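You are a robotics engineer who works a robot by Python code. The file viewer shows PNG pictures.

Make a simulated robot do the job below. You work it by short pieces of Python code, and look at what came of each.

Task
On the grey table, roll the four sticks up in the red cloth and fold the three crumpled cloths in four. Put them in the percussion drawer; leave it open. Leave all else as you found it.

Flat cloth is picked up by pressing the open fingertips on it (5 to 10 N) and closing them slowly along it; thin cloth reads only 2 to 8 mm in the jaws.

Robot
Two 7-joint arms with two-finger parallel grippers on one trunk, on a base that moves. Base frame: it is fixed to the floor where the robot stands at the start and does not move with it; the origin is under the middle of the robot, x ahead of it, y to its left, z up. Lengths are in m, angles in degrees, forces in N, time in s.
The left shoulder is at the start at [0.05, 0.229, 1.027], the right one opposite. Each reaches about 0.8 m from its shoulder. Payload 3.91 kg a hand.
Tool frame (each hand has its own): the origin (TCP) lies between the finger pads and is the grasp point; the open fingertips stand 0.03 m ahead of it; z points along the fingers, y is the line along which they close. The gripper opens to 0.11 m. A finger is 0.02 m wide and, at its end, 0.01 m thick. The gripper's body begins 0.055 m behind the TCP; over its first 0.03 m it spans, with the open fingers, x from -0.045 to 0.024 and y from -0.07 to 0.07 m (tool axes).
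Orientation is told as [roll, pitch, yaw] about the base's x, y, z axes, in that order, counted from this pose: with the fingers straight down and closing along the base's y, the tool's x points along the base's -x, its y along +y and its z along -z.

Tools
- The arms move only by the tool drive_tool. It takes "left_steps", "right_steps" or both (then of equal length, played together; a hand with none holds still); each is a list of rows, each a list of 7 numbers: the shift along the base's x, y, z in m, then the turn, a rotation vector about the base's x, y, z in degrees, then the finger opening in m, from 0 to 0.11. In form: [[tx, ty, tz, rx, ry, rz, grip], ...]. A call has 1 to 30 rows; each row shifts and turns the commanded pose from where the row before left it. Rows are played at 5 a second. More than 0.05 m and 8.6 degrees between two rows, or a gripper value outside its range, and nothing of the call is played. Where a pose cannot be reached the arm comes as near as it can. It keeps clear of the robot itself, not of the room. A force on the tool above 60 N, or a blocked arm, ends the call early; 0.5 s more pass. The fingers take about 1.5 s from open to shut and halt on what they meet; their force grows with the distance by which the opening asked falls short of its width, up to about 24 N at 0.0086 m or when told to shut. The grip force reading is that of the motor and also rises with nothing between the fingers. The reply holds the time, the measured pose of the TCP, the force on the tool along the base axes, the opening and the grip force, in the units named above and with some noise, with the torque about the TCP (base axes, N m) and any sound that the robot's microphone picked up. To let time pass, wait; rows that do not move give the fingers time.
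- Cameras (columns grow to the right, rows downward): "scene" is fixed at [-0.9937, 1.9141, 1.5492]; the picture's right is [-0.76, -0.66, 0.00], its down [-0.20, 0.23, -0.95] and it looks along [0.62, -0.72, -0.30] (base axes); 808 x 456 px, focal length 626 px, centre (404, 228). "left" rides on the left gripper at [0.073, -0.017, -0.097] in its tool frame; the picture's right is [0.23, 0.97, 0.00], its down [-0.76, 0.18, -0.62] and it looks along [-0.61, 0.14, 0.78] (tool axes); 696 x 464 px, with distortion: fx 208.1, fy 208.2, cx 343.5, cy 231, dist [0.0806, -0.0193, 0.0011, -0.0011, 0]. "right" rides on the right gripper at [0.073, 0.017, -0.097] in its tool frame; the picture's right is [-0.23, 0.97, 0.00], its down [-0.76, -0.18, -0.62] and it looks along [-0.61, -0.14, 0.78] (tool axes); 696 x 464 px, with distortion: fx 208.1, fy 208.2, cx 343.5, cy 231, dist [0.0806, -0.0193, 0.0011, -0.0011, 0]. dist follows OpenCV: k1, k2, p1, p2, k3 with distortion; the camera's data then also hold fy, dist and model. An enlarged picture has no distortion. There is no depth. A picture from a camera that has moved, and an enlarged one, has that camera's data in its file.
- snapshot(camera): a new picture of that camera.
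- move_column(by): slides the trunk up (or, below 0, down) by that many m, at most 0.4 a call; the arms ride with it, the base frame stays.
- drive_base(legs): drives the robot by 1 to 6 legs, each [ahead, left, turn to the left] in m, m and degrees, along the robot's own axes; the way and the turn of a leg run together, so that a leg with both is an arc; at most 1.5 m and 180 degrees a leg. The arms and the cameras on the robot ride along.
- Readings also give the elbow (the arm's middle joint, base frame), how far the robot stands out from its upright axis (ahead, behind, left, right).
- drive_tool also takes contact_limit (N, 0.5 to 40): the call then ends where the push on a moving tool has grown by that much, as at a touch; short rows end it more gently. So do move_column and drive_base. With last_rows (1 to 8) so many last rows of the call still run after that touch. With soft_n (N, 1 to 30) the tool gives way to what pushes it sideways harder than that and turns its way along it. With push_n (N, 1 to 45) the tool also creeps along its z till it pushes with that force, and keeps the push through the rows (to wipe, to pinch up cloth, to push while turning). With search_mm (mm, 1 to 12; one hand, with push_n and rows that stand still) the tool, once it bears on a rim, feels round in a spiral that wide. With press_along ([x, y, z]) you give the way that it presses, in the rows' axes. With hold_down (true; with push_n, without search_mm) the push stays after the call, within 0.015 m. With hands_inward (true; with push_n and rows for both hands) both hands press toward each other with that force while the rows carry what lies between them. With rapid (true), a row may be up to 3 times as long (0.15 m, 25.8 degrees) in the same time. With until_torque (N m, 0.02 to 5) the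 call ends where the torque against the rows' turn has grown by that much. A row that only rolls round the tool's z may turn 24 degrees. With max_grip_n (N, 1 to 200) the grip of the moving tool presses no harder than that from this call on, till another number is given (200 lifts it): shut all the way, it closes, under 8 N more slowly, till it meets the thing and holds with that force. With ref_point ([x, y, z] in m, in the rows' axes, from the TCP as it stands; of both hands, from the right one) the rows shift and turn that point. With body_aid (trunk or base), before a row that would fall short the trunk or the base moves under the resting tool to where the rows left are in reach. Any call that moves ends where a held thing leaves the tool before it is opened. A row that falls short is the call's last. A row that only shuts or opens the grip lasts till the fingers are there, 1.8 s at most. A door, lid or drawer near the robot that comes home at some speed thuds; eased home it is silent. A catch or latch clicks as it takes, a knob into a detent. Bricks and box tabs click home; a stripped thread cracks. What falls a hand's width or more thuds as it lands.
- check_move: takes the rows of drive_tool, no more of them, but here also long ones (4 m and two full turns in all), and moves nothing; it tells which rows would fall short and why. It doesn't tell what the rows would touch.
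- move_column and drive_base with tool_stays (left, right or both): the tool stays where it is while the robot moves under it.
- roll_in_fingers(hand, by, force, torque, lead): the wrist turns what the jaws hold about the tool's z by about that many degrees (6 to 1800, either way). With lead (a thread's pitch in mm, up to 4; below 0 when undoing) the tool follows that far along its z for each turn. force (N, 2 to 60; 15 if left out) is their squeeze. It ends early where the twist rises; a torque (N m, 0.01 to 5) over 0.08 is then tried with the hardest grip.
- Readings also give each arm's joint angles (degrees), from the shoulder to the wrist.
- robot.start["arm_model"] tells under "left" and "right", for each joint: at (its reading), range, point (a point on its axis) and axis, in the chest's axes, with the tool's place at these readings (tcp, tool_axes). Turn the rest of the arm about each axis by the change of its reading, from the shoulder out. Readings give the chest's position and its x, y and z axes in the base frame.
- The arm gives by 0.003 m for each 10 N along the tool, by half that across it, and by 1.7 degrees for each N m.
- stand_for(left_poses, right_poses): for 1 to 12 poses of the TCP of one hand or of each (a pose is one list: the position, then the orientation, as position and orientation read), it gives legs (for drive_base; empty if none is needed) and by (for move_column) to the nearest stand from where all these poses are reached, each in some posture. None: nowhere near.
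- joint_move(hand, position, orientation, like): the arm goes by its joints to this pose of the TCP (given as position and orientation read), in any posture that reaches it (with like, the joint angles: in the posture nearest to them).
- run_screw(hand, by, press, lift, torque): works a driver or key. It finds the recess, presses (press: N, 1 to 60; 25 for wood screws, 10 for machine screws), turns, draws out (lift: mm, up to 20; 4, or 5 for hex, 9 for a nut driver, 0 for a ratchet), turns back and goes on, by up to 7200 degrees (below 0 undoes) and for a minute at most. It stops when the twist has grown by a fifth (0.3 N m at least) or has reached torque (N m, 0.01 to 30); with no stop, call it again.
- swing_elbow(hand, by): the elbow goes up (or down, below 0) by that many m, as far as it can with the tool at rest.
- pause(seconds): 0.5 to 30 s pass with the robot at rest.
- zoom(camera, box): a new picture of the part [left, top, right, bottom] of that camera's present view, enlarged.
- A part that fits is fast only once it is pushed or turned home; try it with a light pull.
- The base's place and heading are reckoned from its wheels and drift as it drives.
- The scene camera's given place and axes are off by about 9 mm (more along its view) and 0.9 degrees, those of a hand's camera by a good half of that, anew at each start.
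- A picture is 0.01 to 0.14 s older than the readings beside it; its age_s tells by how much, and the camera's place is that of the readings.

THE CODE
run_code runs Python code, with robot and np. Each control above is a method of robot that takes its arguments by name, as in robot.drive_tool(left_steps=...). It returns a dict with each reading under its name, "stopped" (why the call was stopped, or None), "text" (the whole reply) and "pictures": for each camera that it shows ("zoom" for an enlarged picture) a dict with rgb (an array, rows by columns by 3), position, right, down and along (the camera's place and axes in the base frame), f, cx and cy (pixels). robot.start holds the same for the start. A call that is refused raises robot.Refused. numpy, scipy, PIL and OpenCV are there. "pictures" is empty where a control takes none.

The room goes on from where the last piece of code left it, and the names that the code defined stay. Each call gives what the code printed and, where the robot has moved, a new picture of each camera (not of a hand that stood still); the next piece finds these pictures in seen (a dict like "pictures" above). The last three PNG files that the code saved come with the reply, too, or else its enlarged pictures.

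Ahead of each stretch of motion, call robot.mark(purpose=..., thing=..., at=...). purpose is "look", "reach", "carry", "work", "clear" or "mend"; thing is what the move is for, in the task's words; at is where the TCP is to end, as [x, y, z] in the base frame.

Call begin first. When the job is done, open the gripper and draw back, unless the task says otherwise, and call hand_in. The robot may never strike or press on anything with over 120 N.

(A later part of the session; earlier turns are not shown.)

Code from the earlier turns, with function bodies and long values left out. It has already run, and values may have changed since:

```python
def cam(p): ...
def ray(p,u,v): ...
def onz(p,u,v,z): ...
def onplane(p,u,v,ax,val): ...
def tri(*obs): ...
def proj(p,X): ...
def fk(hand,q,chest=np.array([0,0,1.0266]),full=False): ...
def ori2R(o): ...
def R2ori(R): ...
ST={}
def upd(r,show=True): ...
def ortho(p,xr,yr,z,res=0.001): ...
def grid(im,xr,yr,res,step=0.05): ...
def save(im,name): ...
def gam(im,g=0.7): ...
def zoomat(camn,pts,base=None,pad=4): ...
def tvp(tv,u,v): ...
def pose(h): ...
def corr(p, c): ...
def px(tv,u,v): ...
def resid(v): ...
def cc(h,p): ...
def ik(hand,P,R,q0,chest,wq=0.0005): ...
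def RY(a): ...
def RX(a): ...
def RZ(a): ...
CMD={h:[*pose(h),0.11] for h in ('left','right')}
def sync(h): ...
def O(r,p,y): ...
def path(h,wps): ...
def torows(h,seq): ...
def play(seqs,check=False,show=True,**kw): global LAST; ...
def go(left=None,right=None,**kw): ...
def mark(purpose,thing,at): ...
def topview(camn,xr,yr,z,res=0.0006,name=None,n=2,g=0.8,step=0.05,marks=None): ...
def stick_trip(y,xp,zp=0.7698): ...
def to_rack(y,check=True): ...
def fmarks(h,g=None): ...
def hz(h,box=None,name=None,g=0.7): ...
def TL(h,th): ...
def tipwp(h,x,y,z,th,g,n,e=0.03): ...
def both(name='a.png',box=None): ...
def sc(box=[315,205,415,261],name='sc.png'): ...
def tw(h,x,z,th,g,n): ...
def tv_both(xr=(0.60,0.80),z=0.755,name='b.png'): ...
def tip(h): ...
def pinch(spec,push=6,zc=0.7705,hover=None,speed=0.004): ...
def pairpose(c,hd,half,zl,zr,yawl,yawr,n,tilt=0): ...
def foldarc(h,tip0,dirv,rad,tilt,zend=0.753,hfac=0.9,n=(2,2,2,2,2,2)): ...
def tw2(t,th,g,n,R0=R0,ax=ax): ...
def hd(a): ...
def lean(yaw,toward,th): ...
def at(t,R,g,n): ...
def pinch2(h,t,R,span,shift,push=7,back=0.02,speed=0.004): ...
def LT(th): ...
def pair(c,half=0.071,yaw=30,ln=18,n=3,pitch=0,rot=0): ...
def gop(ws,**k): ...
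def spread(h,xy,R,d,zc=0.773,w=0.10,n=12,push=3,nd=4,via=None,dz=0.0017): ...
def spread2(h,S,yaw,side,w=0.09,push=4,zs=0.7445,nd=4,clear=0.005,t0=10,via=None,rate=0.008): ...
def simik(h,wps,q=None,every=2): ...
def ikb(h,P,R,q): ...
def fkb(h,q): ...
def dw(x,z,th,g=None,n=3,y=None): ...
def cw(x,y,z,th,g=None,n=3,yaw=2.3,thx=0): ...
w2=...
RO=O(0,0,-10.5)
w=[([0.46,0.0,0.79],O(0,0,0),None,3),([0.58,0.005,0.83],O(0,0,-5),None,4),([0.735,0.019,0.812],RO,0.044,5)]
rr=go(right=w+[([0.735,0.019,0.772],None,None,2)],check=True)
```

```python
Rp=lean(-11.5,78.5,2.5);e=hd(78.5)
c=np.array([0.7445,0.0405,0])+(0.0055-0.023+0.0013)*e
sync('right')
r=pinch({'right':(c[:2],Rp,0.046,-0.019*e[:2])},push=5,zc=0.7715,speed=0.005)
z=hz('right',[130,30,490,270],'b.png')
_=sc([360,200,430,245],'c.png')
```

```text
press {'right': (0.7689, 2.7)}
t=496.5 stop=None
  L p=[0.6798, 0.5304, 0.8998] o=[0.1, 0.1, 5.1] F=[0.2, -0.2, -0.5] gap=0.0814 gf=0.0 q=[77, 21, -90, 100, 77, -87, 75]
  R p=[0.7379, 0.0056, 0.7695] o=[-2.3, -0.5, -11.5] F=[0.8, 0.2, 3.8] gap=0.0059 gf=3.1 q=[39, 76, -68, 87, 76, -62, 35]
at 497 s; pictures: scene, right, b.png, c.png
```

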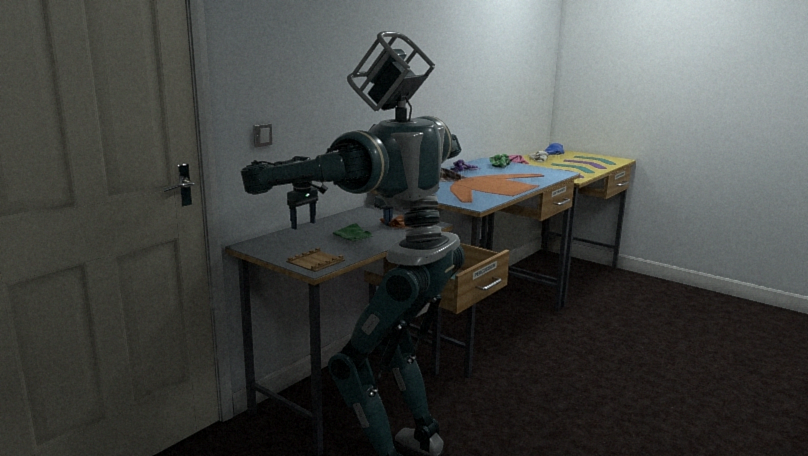

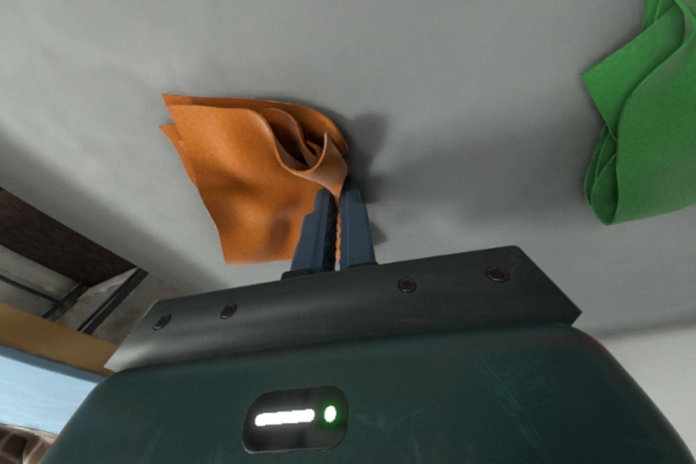

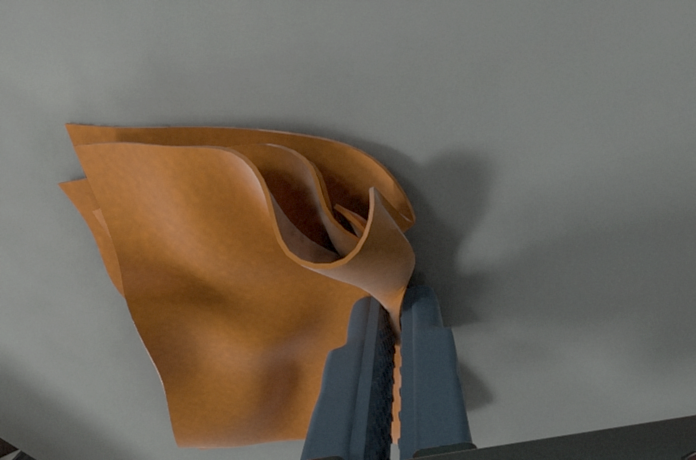

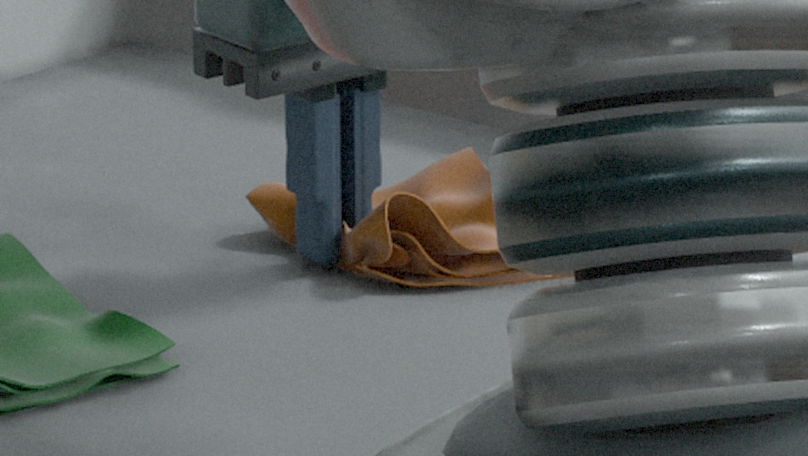

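```python
mark('mend','orange cloth',[0.741,0.023,0.795])
sync('right');P=CMD['right'][0].copy()
r=go(right=[(P+0.021*e+[0,0,0.001],O(0,0,-11.5),0.048,5),(P+0.022*e+[0,0,0.028],None,0.05,3)])
tvr=topview('right',(0.63,0.85),(-0.14,0.10),0.742,res=0.0003,name='a.png',marks=fmarks('right'))
z=hz('right',[130,30,490,270],'b.png')
_=sc([360,200,430,245],'c.png')
```

```text
t=498.5 stop=None
  L p=[0.6799, 0.5303, 0.8999] o=[0.1, 0.1, 5.1] F=[0.0, -0.1, -0.7] gap=0.0814 gf=0.1 q=[77, 21, -90, 100, 77, -87, 75]
  R p=[0.7411, 0.0269, 0.7948] o=[0.0, 0.1, -11.5] F=[-0.2, 0.1, 0.1] gap=0.0507 gf=0.0 q=[41, 77, -66, 91, 78, -66, 36]
  off right [-1.2 -0.3 -2.7] 0.1
at 499 s; pictures: scene, right, a.png, b.png, c.png
```

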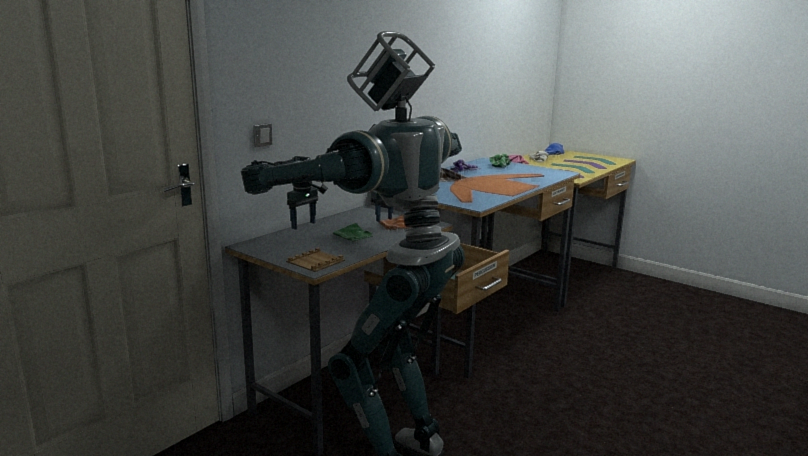

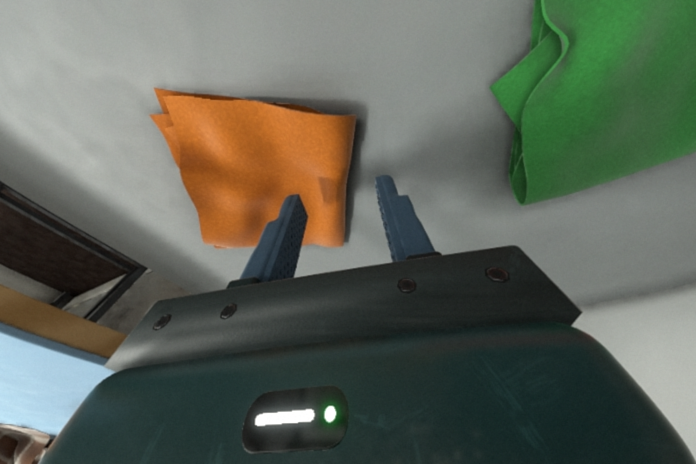

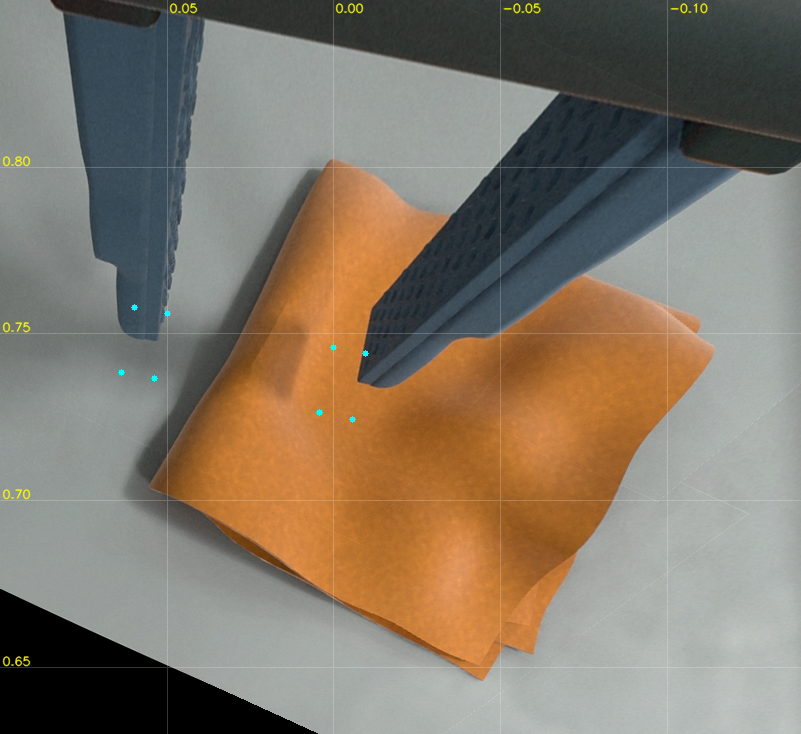

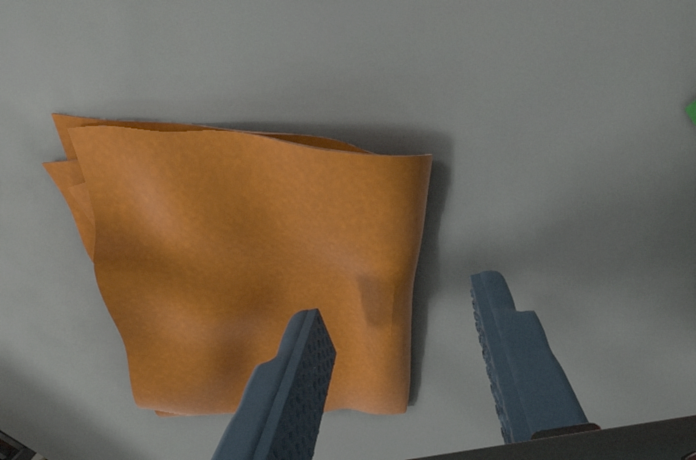

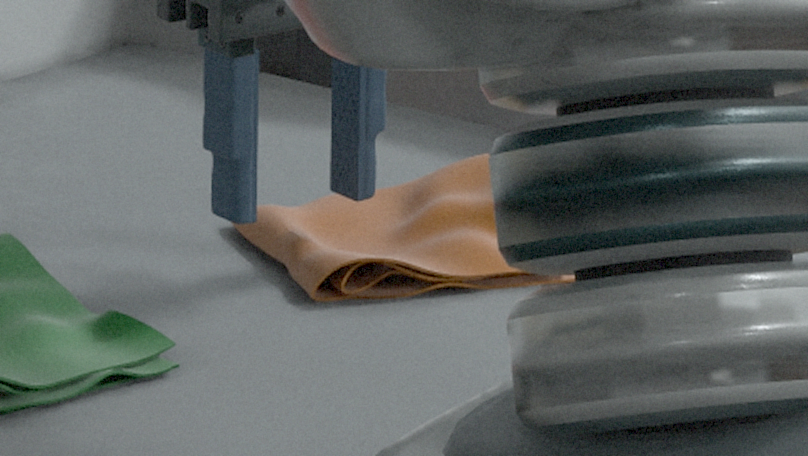

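```python
e=hd(61);Rp=lean(-29,61,0.3)
c=np.array([0.750,0.028,0])+(0.005-0.022)*e
mark('reach','orange cloth',[c[0],c[1],0.77])
sync('right')
go(right=[([c[0],c[1],0.79],Rp,0.044,4),([c[0],c[1],0.7705],None,None,3)],show=False)
for k in range(3):
    go(right=[(None,None,None,2)],push_n=9,show=False);sync('right');print(ST['right_position'],ST['right_contact_force'])
    if ST['right_contact_force'][2]>7: break
z=hz('right',[130,30,490,270],'b.png')
```

```text
[0.7427, 0.0132, 0.7689] [-2.3, 0.9, 11.0]
at 501 s; pictures: scene, right, b.png
```

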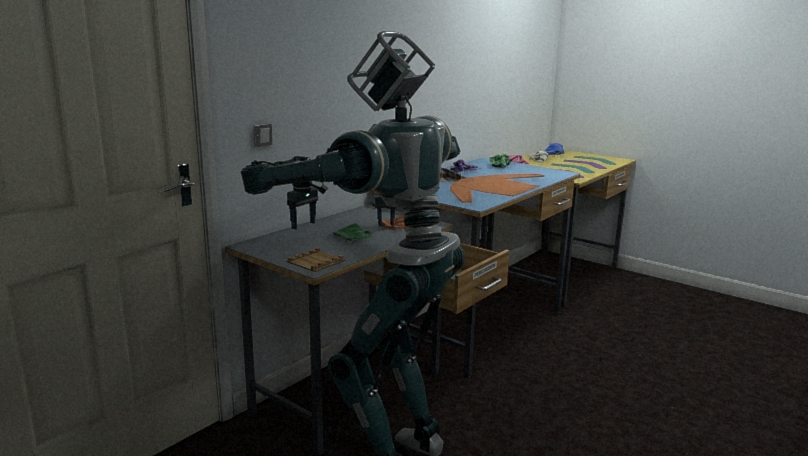

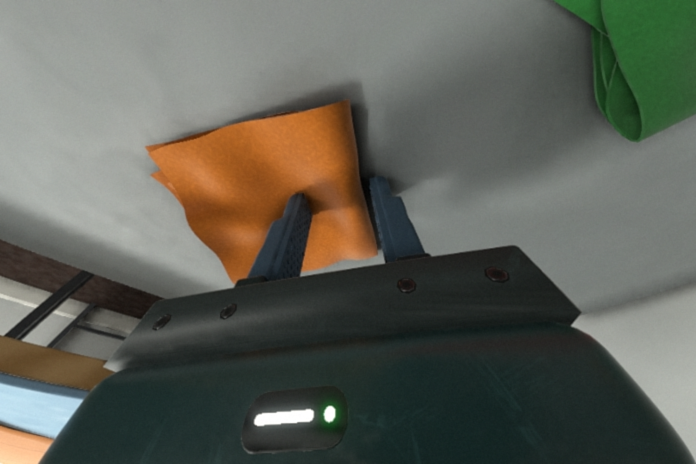

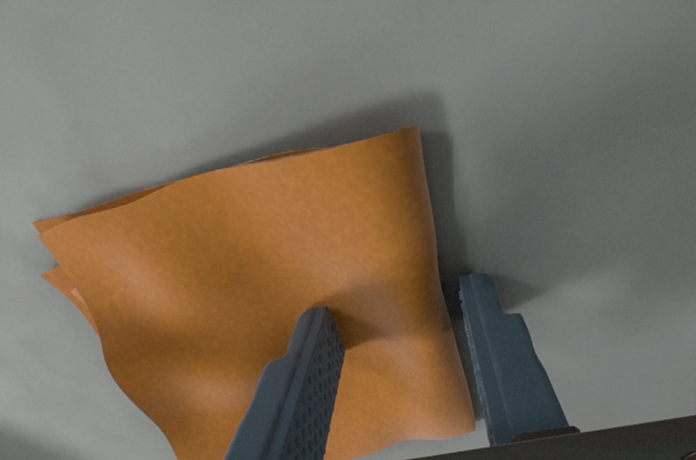

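```python
r=go(right=[(CMD['right'][0]-0.019*e,None,0.0,9),(None,None,0.0,1)],push_n=9)
sync('right')
z=hz('right',[130,30,490,270],'b.png')
_=sc([360,200,430,245],'c.png')
```

```text
t=503.4 stop=None
  L p=[0.6795, 0.5306, 0.8999] o=[0.1, 0.0, 5.1] F=[0.3, -0.1, -0.3] gap=0.0814 gf=0.1 q=[77, 21, -90, 100, 77, -87, 75]
  R p=[0.7344, -0.0019, 0.7693] o=[0.0, -0.2, -29.2] F=[-0.2, 2.7, 10.1] gap=0.0120 gf=23.3 q=[36, 77, -66, 86, 80, -61, 49]
  off right [0.9 1.5 0.4] 0.5
at 503 s; pictures: scene, right, b.png, c.png
```

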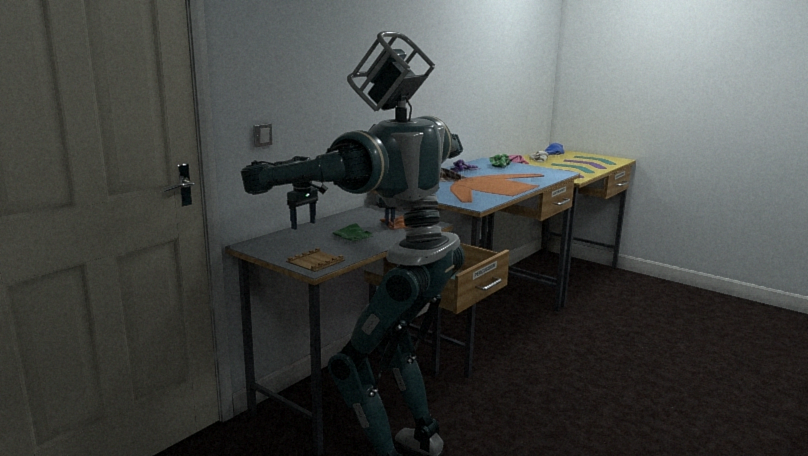

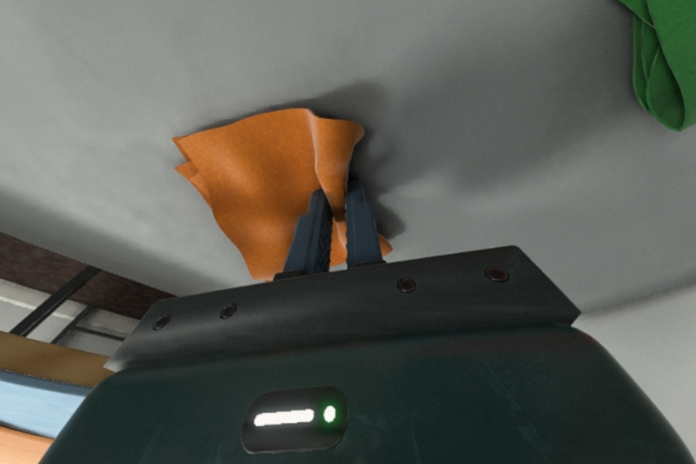

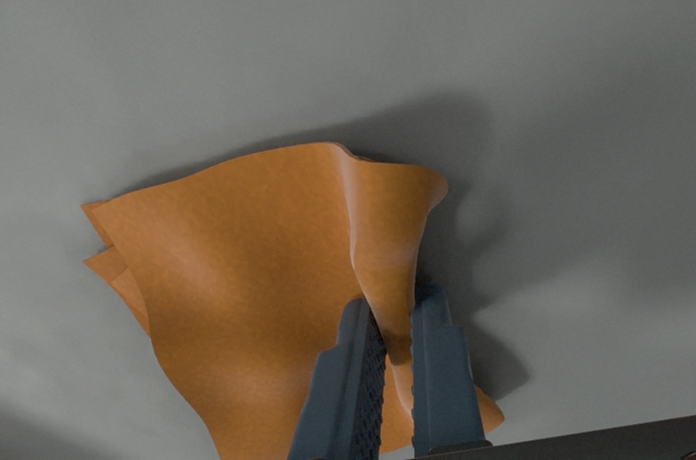

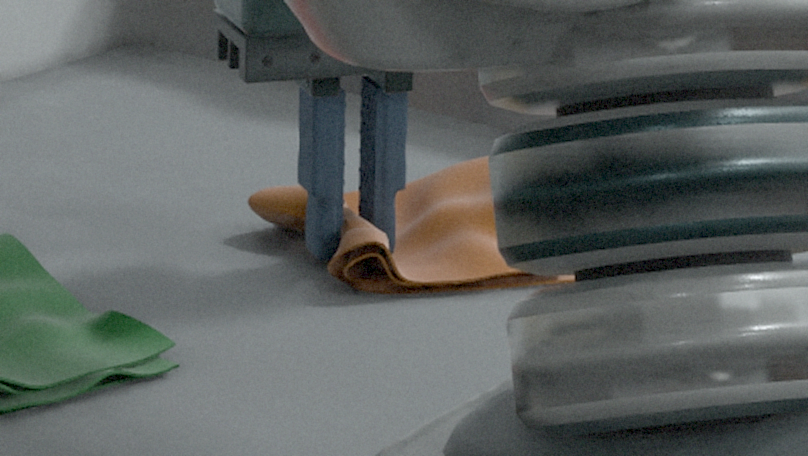

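```python
def xw(x,y,z,th,g=None,n=3,yaw=92.3): return at([x,y,z],lean(yaw,182.3,th),g,n)
w=[([0.731,-0.008,0.80],None,None,3),xw(0.70,-0.03,0.85,0,n=4,yaw=-10),xw(0.60,-0.02,0.853,0,n=5,yaw=30),xw(0.50,0.0,0.845,3,n=5,yaw=68),xw(0.485,0.05,0.77,14,n=4,yaw=88),xw(0.51,0.115,0.705,34,n=4)]
w2=[xw(0.497,0.118,0.676,36,n=2),xw(0.46,0.118,0.652,33,n=2),xw(0.42,0.116,0.627,29,n=2),xw(0.398,0.115,0.605,26,n=2),xw(0.395,0.115,0.596,26,n=2)]
w3=[xw(0.47,0.118,0.596,36,n=4),xw(0.535,0.121,0.597,43,n=4)]
q=simik('right',w+w2+w3);rr=go(right=w,check=True)
```

```text
2 [ 0.733 -0.005  0.787] [ 37.  79. -65.  88.  81. -62.  49.] dq 1 
4 [ 0.727 -0.013  0.82 ] [ 38.  84. -64.  92.  83. -65.  43.] dq 5 
6 [ 0.711 -0.027  0.869] [ 40.  91. -62.  98.  88. -68.  32.] dq 6 
8 [ 0.686 -0.029  0.881] [ 40.  97. -64. 103.  90. -65.  20.] dq 7 
10 [ 0.644 -0.025  0.883] [ 38. 104. -68. 111.  91. -59.   6.] dq 7 
12 [ 0.6   -0.02   0.883] [ 38. 112. -73. 119.  90. -53.  -9.] dq 7 
14 [ 0.554 -0.014  0.882] [ 37. 119. -80. 127.  85. -44. -22.] dq 6 
16 [ 0.511 -0.006  0.878] [ 35. 125. -87. 134.  78. -36. -34.] dq 6 
18 [0.491 0.009 0.865] [ 37. 125. -95. 138.  62. -31. -35.] dq 12 
20 [0.479 0.035 0.821] [  51.  119. -117.  138.   30.  -31.  -23.] dq 16 
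22 [0.48  0.067 0.781] [  73.  114. -145.  136.    1.  -35.  -10.] dq 17 
24 [0.491 0.105 0.746] [  56.   86. -146.  132.  -35.  -56.   36.] dq 14 
26 [0.489 0.116 0.714] [  46.   72. -144.  124.  -41.  -69.   47.] dq 5 
28 [0.464 0.117 0.688] [  40.   66. -143.  119.  -42.  -73.   51.] dq 3 
30 [0.423 0.117 0.665] [  33.   61. -143.  115.  -42.  -75.   55.] dq 3 
32 [0.392 0.115 0.641] [  28.   57. -143.  110.  -40.  -75.   58.] dq 3 
34 [0.383 0.114 0.626] [  27.   54. -142.  106.  -39.  -73.   59.] dq 1 
36 [0.39  0.115 0.622] [  26.   53. -142.  104.  -40.  -75.   60.] dq 2 
38 [0.432 0.116 0.621] [  29.   54. -140.  103.  -41.  -75.   60.] dq 2 
40 [0.469 0.118 0.62 ] [  31.   54. -139.  102.  -41.  -74.   60.] dq 1 
42 [0.5   0.119 0.619] [  33.   54. -138.  100.  -42.  -74.   61.] dq 1 
right rows 25 max step 0.028 8.0
every row is in reach
at 503 s; pictures: scene
```

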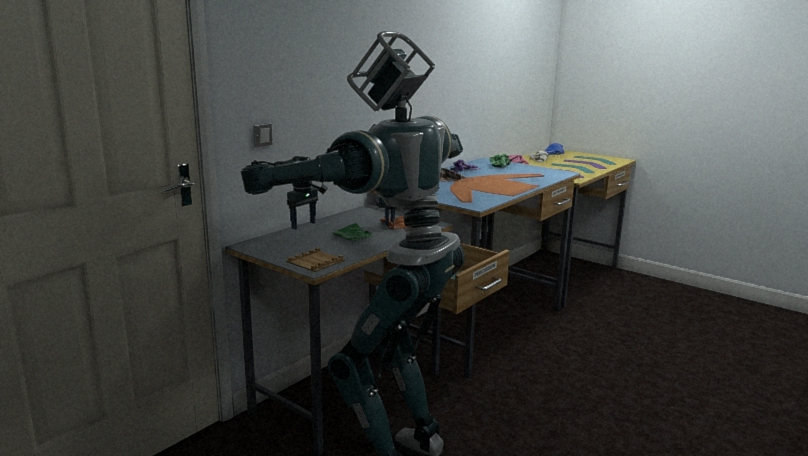

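```python
mark('carry','orange cloth',[0.515,0.121,0.62])
r=go(right=w)
z=hz('right',[130,0,520,260],'b.png')
rr=go(right=w2+w3,check=True)
```

```text
t=508.9 stop=None
  L p=[0.6796, 0.5298, 0.9] o=[0.1, 0.1, 5.1] F=[0.4, 0.0, -0.4] gap=0.0814 gf=0.2 q=[77, 21, -90, 100, 77, -87, 75]
  R p=[0.4922, 0.1125, 0.7254] o=[-34.4, 0.4, 92.0] F=[-0.8, -0.1, 0.5] gap=0.0040 gf=23.5 q=[45, 76, -140, 127, -41, -66, 43]
  off right [-1.  -1.8 -4.5] 0.6
right rows 18 max step 0.024 2.5
every row is in reach
at 509 s; pictures: scene, right, b.png
```

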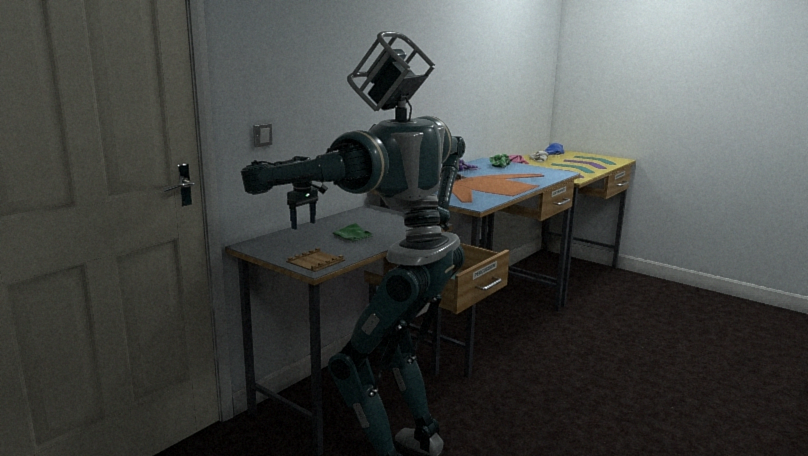

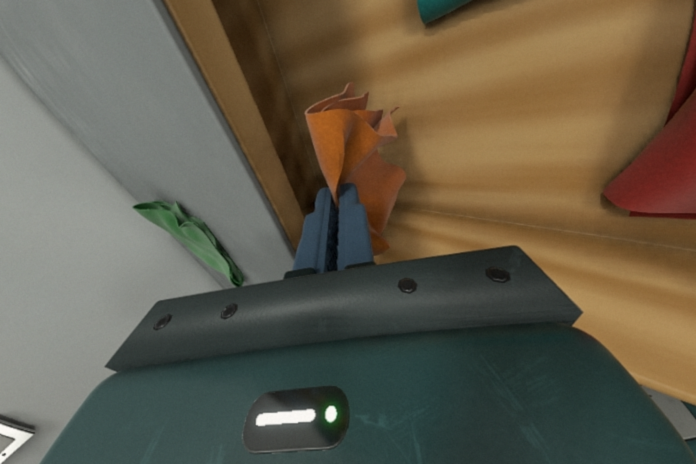

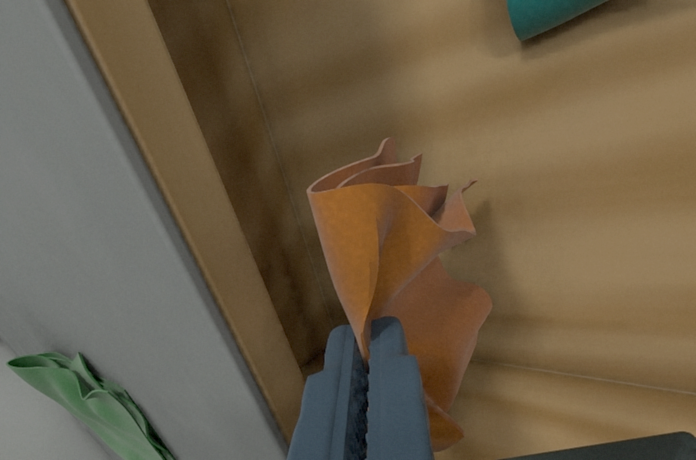

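```python
zz=cc('right',z)
for uv in [(490,300),(475,183),(440,255),(388,140),(420,155),(447,187),(463,435)]:
    print(uv,[np.round(onz(zz,*uv,h_),3) for h_ in (0.585,0.61)])
w2=[xw(0.495,0.118,0.68,36,n=2),xw(0.455,0.118,0.66,33,n=2),xw(0.415,0.116,0.637,29,n=2),xw(0.393,0.115,0.612,25,n=2),xw(0.388,0.115,0.601,24,n=2)]
r=go(right=w2)
z=hz('right',[130,0,520,260],'b.png')
tvd=topview('right',(0.34,0.58),(0.0,0.22),0.582,res=0.0004,name='a.png',marks=fmarks('right'))
```

```text
(490, 300) [array([0.509, 0.153, 0.585]), array([0.499, 0.14 , 0.61 ])]
(475, 183) [array([0.516, 0.089, 0.585]), array([0.506, 0.084, 0.61 ])]
(440, 255) [array([0.54 , 0.127, 0.585]), array([0.526, 0.117, 0.61 ])]
(388, 140) [array([0.565, 0.065, 0.585]), array([0.548, 0.062, 0.61 ])]
(420, 155) [array([0.546, 0.074, 0.585]), array([0.532, 0.07 , 0.61 ])]
(447, 187) [array([0.532, 0.09 , 0.585]), array([0.519, 0.084, 0.61 ])]
(463, 435) [array([0.534, 0.279, 0.585]), array([0.521, 0.25 , 0.61 ])]
t=511.8 stop=None
  L p=[0.6798, 0.5299, 0.8999] o=[0.1, 0.1, 5.1] F=[0.4, 0.2, -0.5] gap=0.0814 gf=0.1 q=[77, 21, -90, 100, 77, -87, 75]
  R p=[0.3744, 0.1128, 0.6243] o=[-24.3, 0.3, 92.1] F=[-0.7, -0.2, 0.3] gap=0.0040 gf=24.1 q=[12, 61, -122, 106, -43, -66, 50]
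  off right [-1.4 -1.7 -4.1] 0.5
at 512 s; pictures: scene, right, b.png, a.png
```

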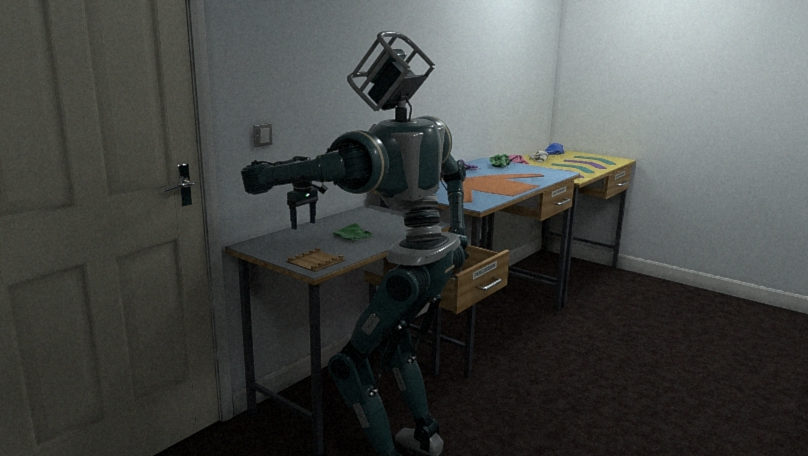

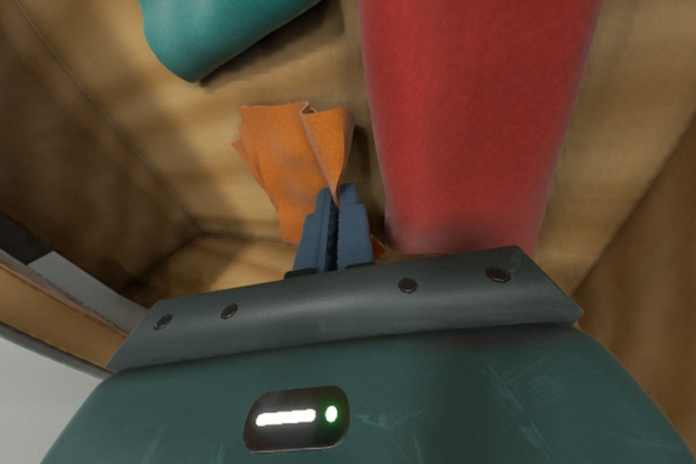

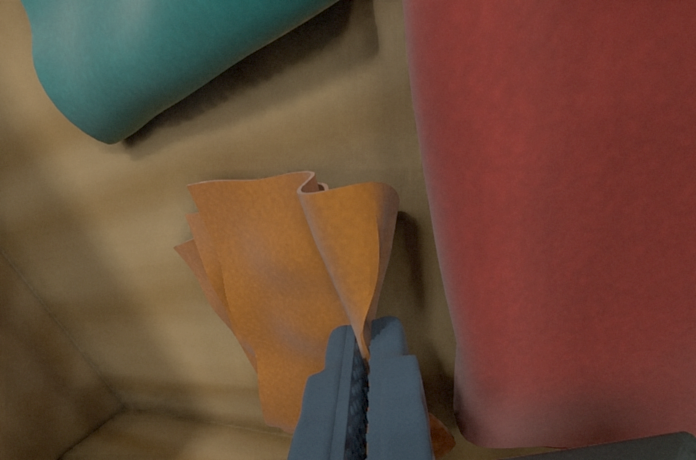

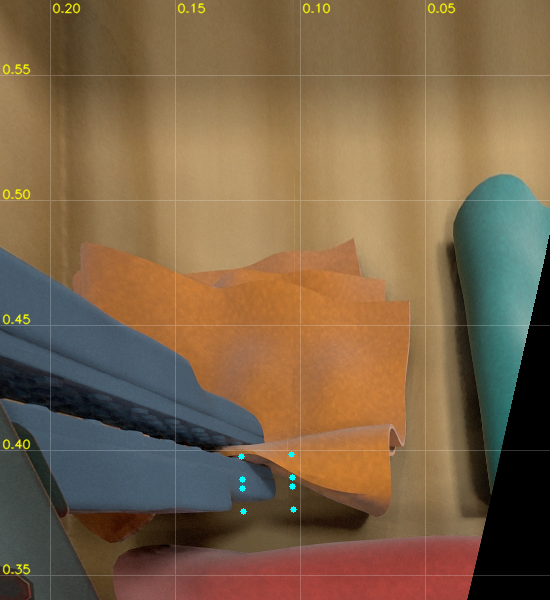

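```python
z=hz('right',[220,85,370,185],'b.png',g=0.55)
z2=hz('right',[225,95,300,165],'a.png',g=0.55)
```

```text
at 512 s; pictures: b.png, a.png
```

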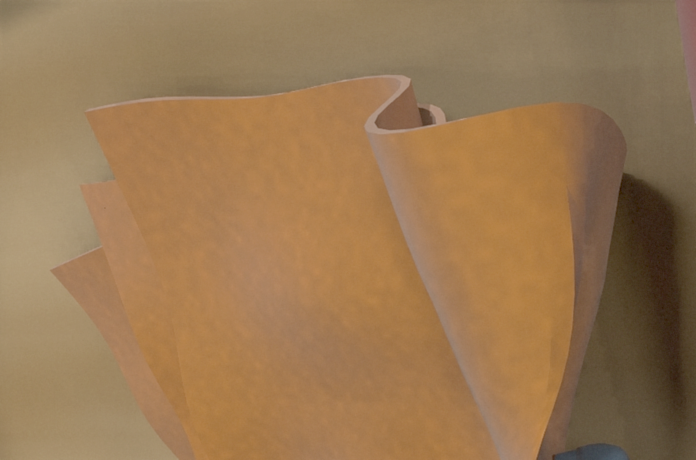

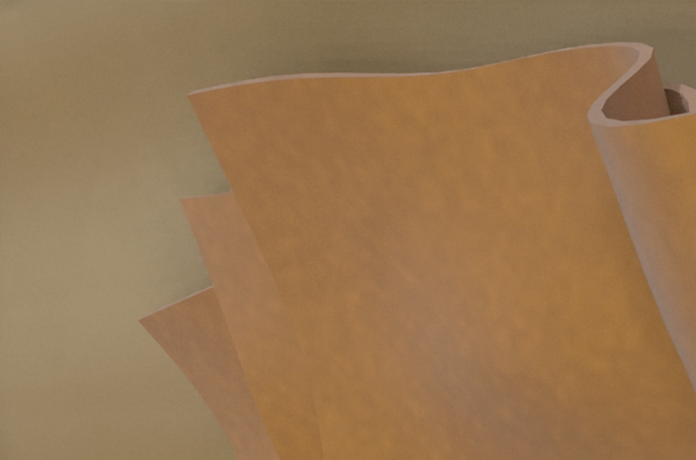

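```python
w3=[xw(0.46,0.118,0.600,35,n=5),xw(0.533,0.120,0.600,44,n=6)]
r=go(right=w3)
z=hz('right',[130,0,520,260],'b.png')
```

```text
t=514.4 stop=None
  L p=[0.6798, 0.5299, 0.8999] o=[0.1, 0.1, 5.1] F=[0.2, 0.2, -0.5] gap=0.0814 gf=0.0 q=[77, 21, -90, 100, 77, -87, 75]
  R p=[0.5108, 0.117, 0.6177] o=[-44.2, 0.1, 92.1] F=[-1.3, -0.6, 0.9] gap=0.0040 gf=23.8 q=[18, 59, -115, 98, -50, -68, 54]
  off right [-1.4 -2.2 -3.9] 0.3
at 515 s; pictures: scene, right, b.png
```

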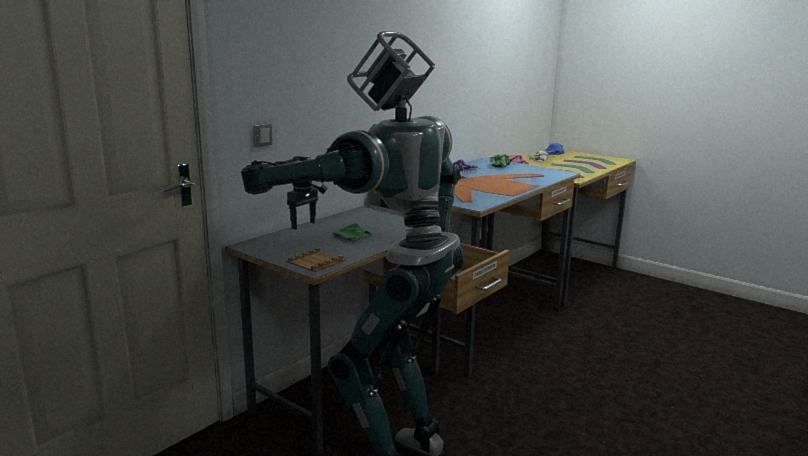

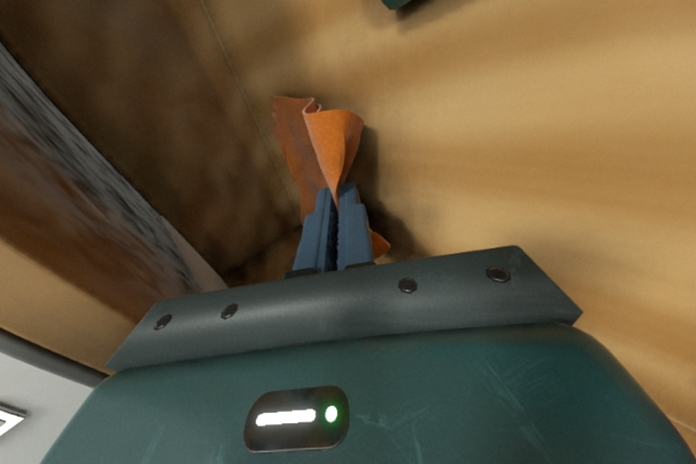

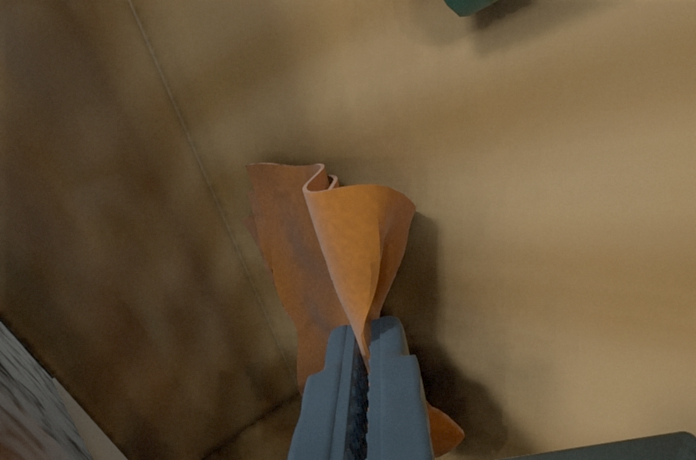

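```python
mark('clear','orange cloth',[0.47,0.06,0.70])
r=go(right=[xw(0.524,0.120,0.604,42,0.028,n=3),xw(0.495,0.118,0.628,40,0.034,n=3),xw(0.49,0.075,0.67,24,0.04,n=4)])
z=hz('right',[170,60,430,260],'b.png',g=0.55)
tvd=topview('right',(0.44,0.68),(0.0,0.22),0.584,res=0.0004,name='a.png',g=0.55)
```

```text
t=517.0 stop=None
  L p=[0.6797, 0.5299, 0.8998] o=[0.1, 0.1, 5.1] F=[0.3, 0.0, -0.3] gap=0.0814 gf=0.0 q=[77, 21, -90, 100, 77, -87, 75]
  R p=[0.476, 0.0729, 0.6931] o=[-24.3, 0.3, 92.2] F=[-0.5, 0.0, 0.4] gap=0.0403 gf=0.1 q=[26, 83, -118, 120, -35, -48, 38]
  off right [-1.8 -1.6 -4.3] 0.4
at 517 s; pictures: scene, right, b.png, a.png
```

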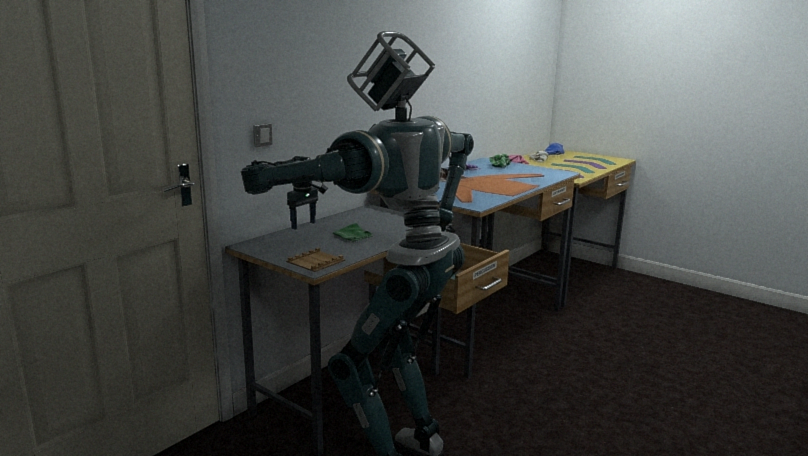

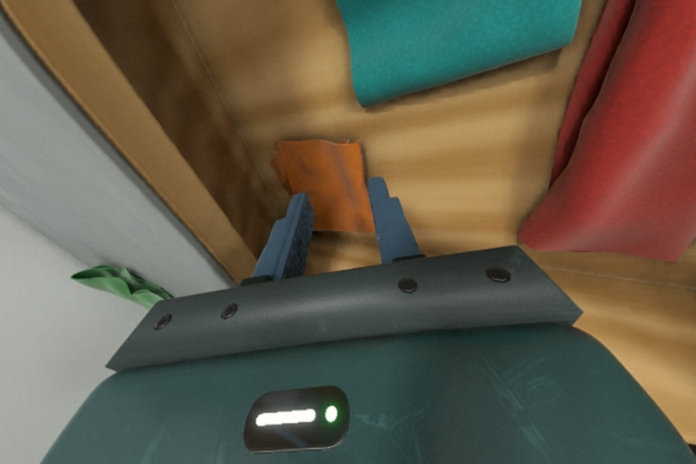

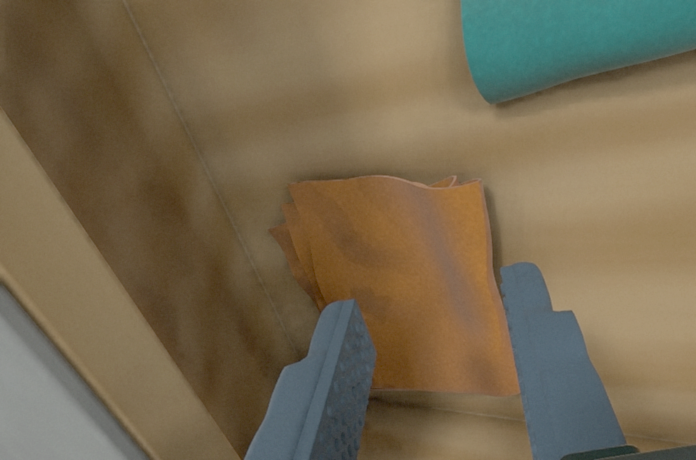

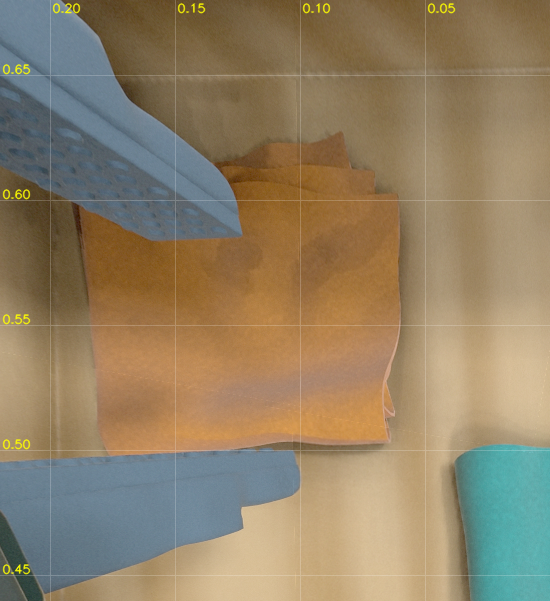

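```python
def avgzoom(h,box,n=4,g=0.5,name='b.png'):
    ims=[robot.zoom(camera=h,box=box)['pictures']['zoom'] for _ in range(n)]
    a=np.mean([i['rgb'].astype(float) for i in ims],0);a=(a-a.min())/(a.max()-a.min())*255
    save(gam(a.astype(np.uint8),g),name);return cc(h,ims[0])
_=avgzoom('right',[262,130,382,210],g=0.8)
_=avgzoom('right',[262,132,322,200],name='a.png',g=0.8)
```

```text
at 517 s; pictures: b.png, a.png
```

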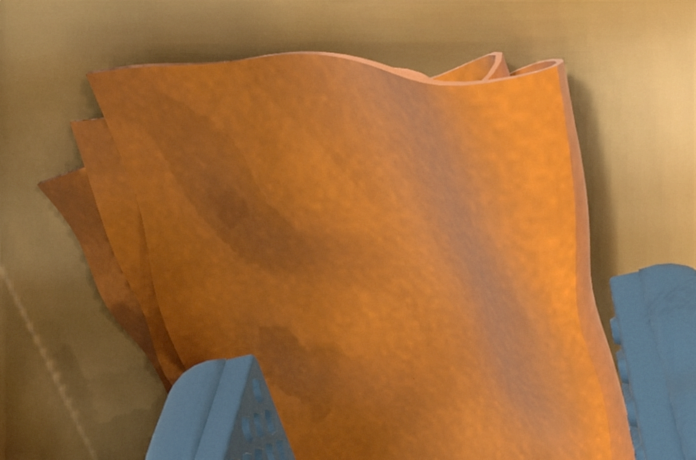

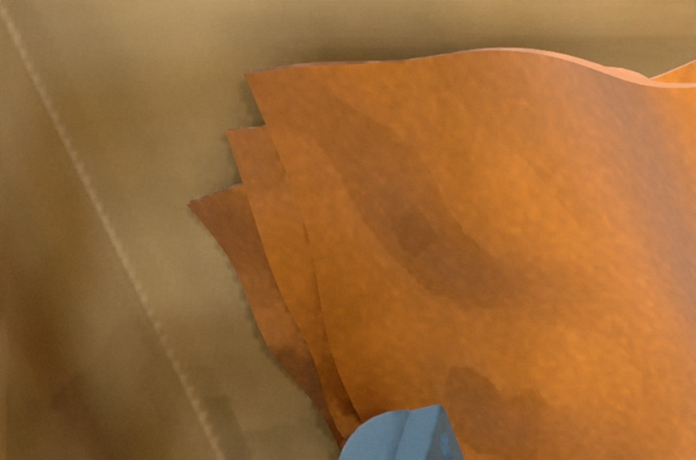

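```python
RLh=lean(-41,139,33)
wr=[([0.48,0.04,0.79],lean(92,182,6),0.025,4),([0.58,0.06,0.83],O(0,0,90),0.01,4),([0.724,0.125,0.805],O(0,0,88),0.003,5)]
wl=[([0.72,0.40,0.87],lean(-18,139,16),0.04,7),at([0.785,0.256,0.785],RLh,0.025,6)]
q=simik('right',wr);q=simik('left',wl+[at([0.785,0.25,0.744],RLh,0.025,2)],every=3)
rr=go(right=wr+[([0.728,0.137,0.769],None,None,3),([0.69,0.137,0.769],None,None,3)],left=wl+[at([0.785,0.25,0.744],RLh,0.025,3),(None,None,None,3)],check=True)
```

```text
2 [0.478 0.05  0.752] [  27.   99. -109.  130.  -12.  -33.   15.] dq 14 
4 [0.48 0.04 0.79] [ 16. 107. -90. 134.  21. -29. -11.] dq 17 
6 [0.517 0.046 0.817] [ 12. 110. -74. 135.  48. -33. -28.] dq 15 
8 [0.58 0.06 0.83] [ 15. 103. -60. 129.  69. -48. -42.] dq 8 
10 [0.635 0.08  0.828] [ 19.  91. -54. 121.  72. -60. -44.] dq 7 
12 [0.694 0.108 0.816] [ 27.  77. -51. 111.  69. -73. -45.] dq 8 
3 [0.695 0.477 0.891] [ 76.  14. -92.  97.  72. -81.  69.] dq 2 
6 [0.713 0.42  0.876] [ 75.   7. -93.  90.  66. -74.  61.] dq 3 
9 [0.74  0.35  0.855] [ 72.  -4. -96.  78.  60. -65.  52.] dq 6 
12 [0.77  0.277 0.824] [  68.  -17. -100.   58.   55.  -51.   40.] dq 6 
15 [0.773 0.261 0.769] [ 57. -22. -95.  44.  46. -44.  29.] dq 7 
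left rows 19 max step 0.032 4.8
right rows 19 max step 0.040 4.5
left hand would fall short: row 16 (row 16: the arm would meet the robot's body; short by 0.003 m and 0.0 degrees; the last pose is in reach with the trunk moved by -0.05 m; with body_aid the robot looks for a place from which the rows are in reach)
at 517 s; pictures: scene
```

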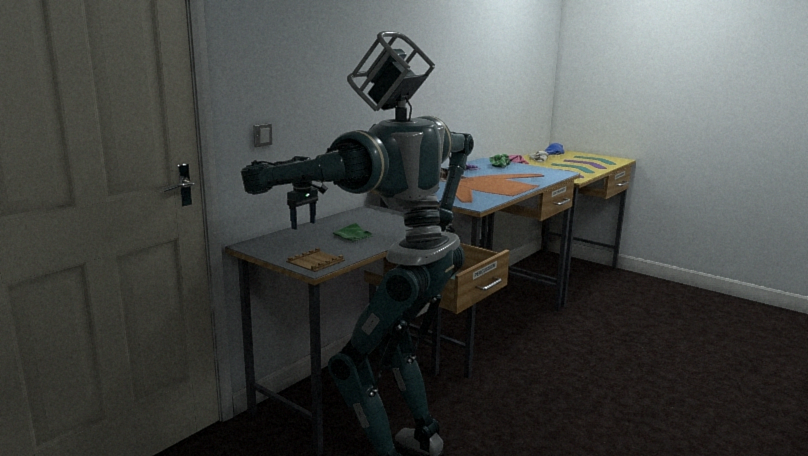

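```python
RLh=lean(-45,130,42)
wl=[([0.715,0.41,0.865],lean(-20,130,20),0.04,7),at([0.768,0.265,0.785],RLh,0.025,6)]
rr=go(right=wr+[([0.728,0.137,0.769],None,None,3),([0.69,0.137,0.769],None,None,3)],left=wl+[at([0.77,0.25,0.745],RLh,0.025,3),(None,None,None,3)],check=True)
if 'every row' in rr['text']:
    mark('reach','green cloth',[0.728,0.137,0.769])
    r=go(right=wr,left=wl)
    tvr=topview('right',(0.65,0.86),(0.08,0.31),0.739,res=0.0003,name='a.png',marks=fmarks('right')+fmarks('left'))
    z=hz('right',[200,100,480,270],'b.png')
```

```text
left rows 19 max step 0.029 5.5
right rows 19 max step 0.040 4.5
every row is in reach
t=520.2 stop=None
  L p=[0.7545, 0.2807, 0.807] o=[-4.4, -41.8, -43.3] F=[0.2, 0.0, -0.5] gap=0.0250 gf=0.0 q=[62, -8, -100, 68, 42, -38, 41]
  R p=[0.722, 0.1237, 0.8012] o=[-0.2, 0.6, 88.0] F=[-0.5, 0.2, 0.2] gap=0.0039 gf=0.1 q=[33, 70, -55, 105, 67, -75, -45]
  off right [-2.  -1.3 -3.8] 0.6
at 520 s; pictures: scene, right, left, a.png, b.png
```

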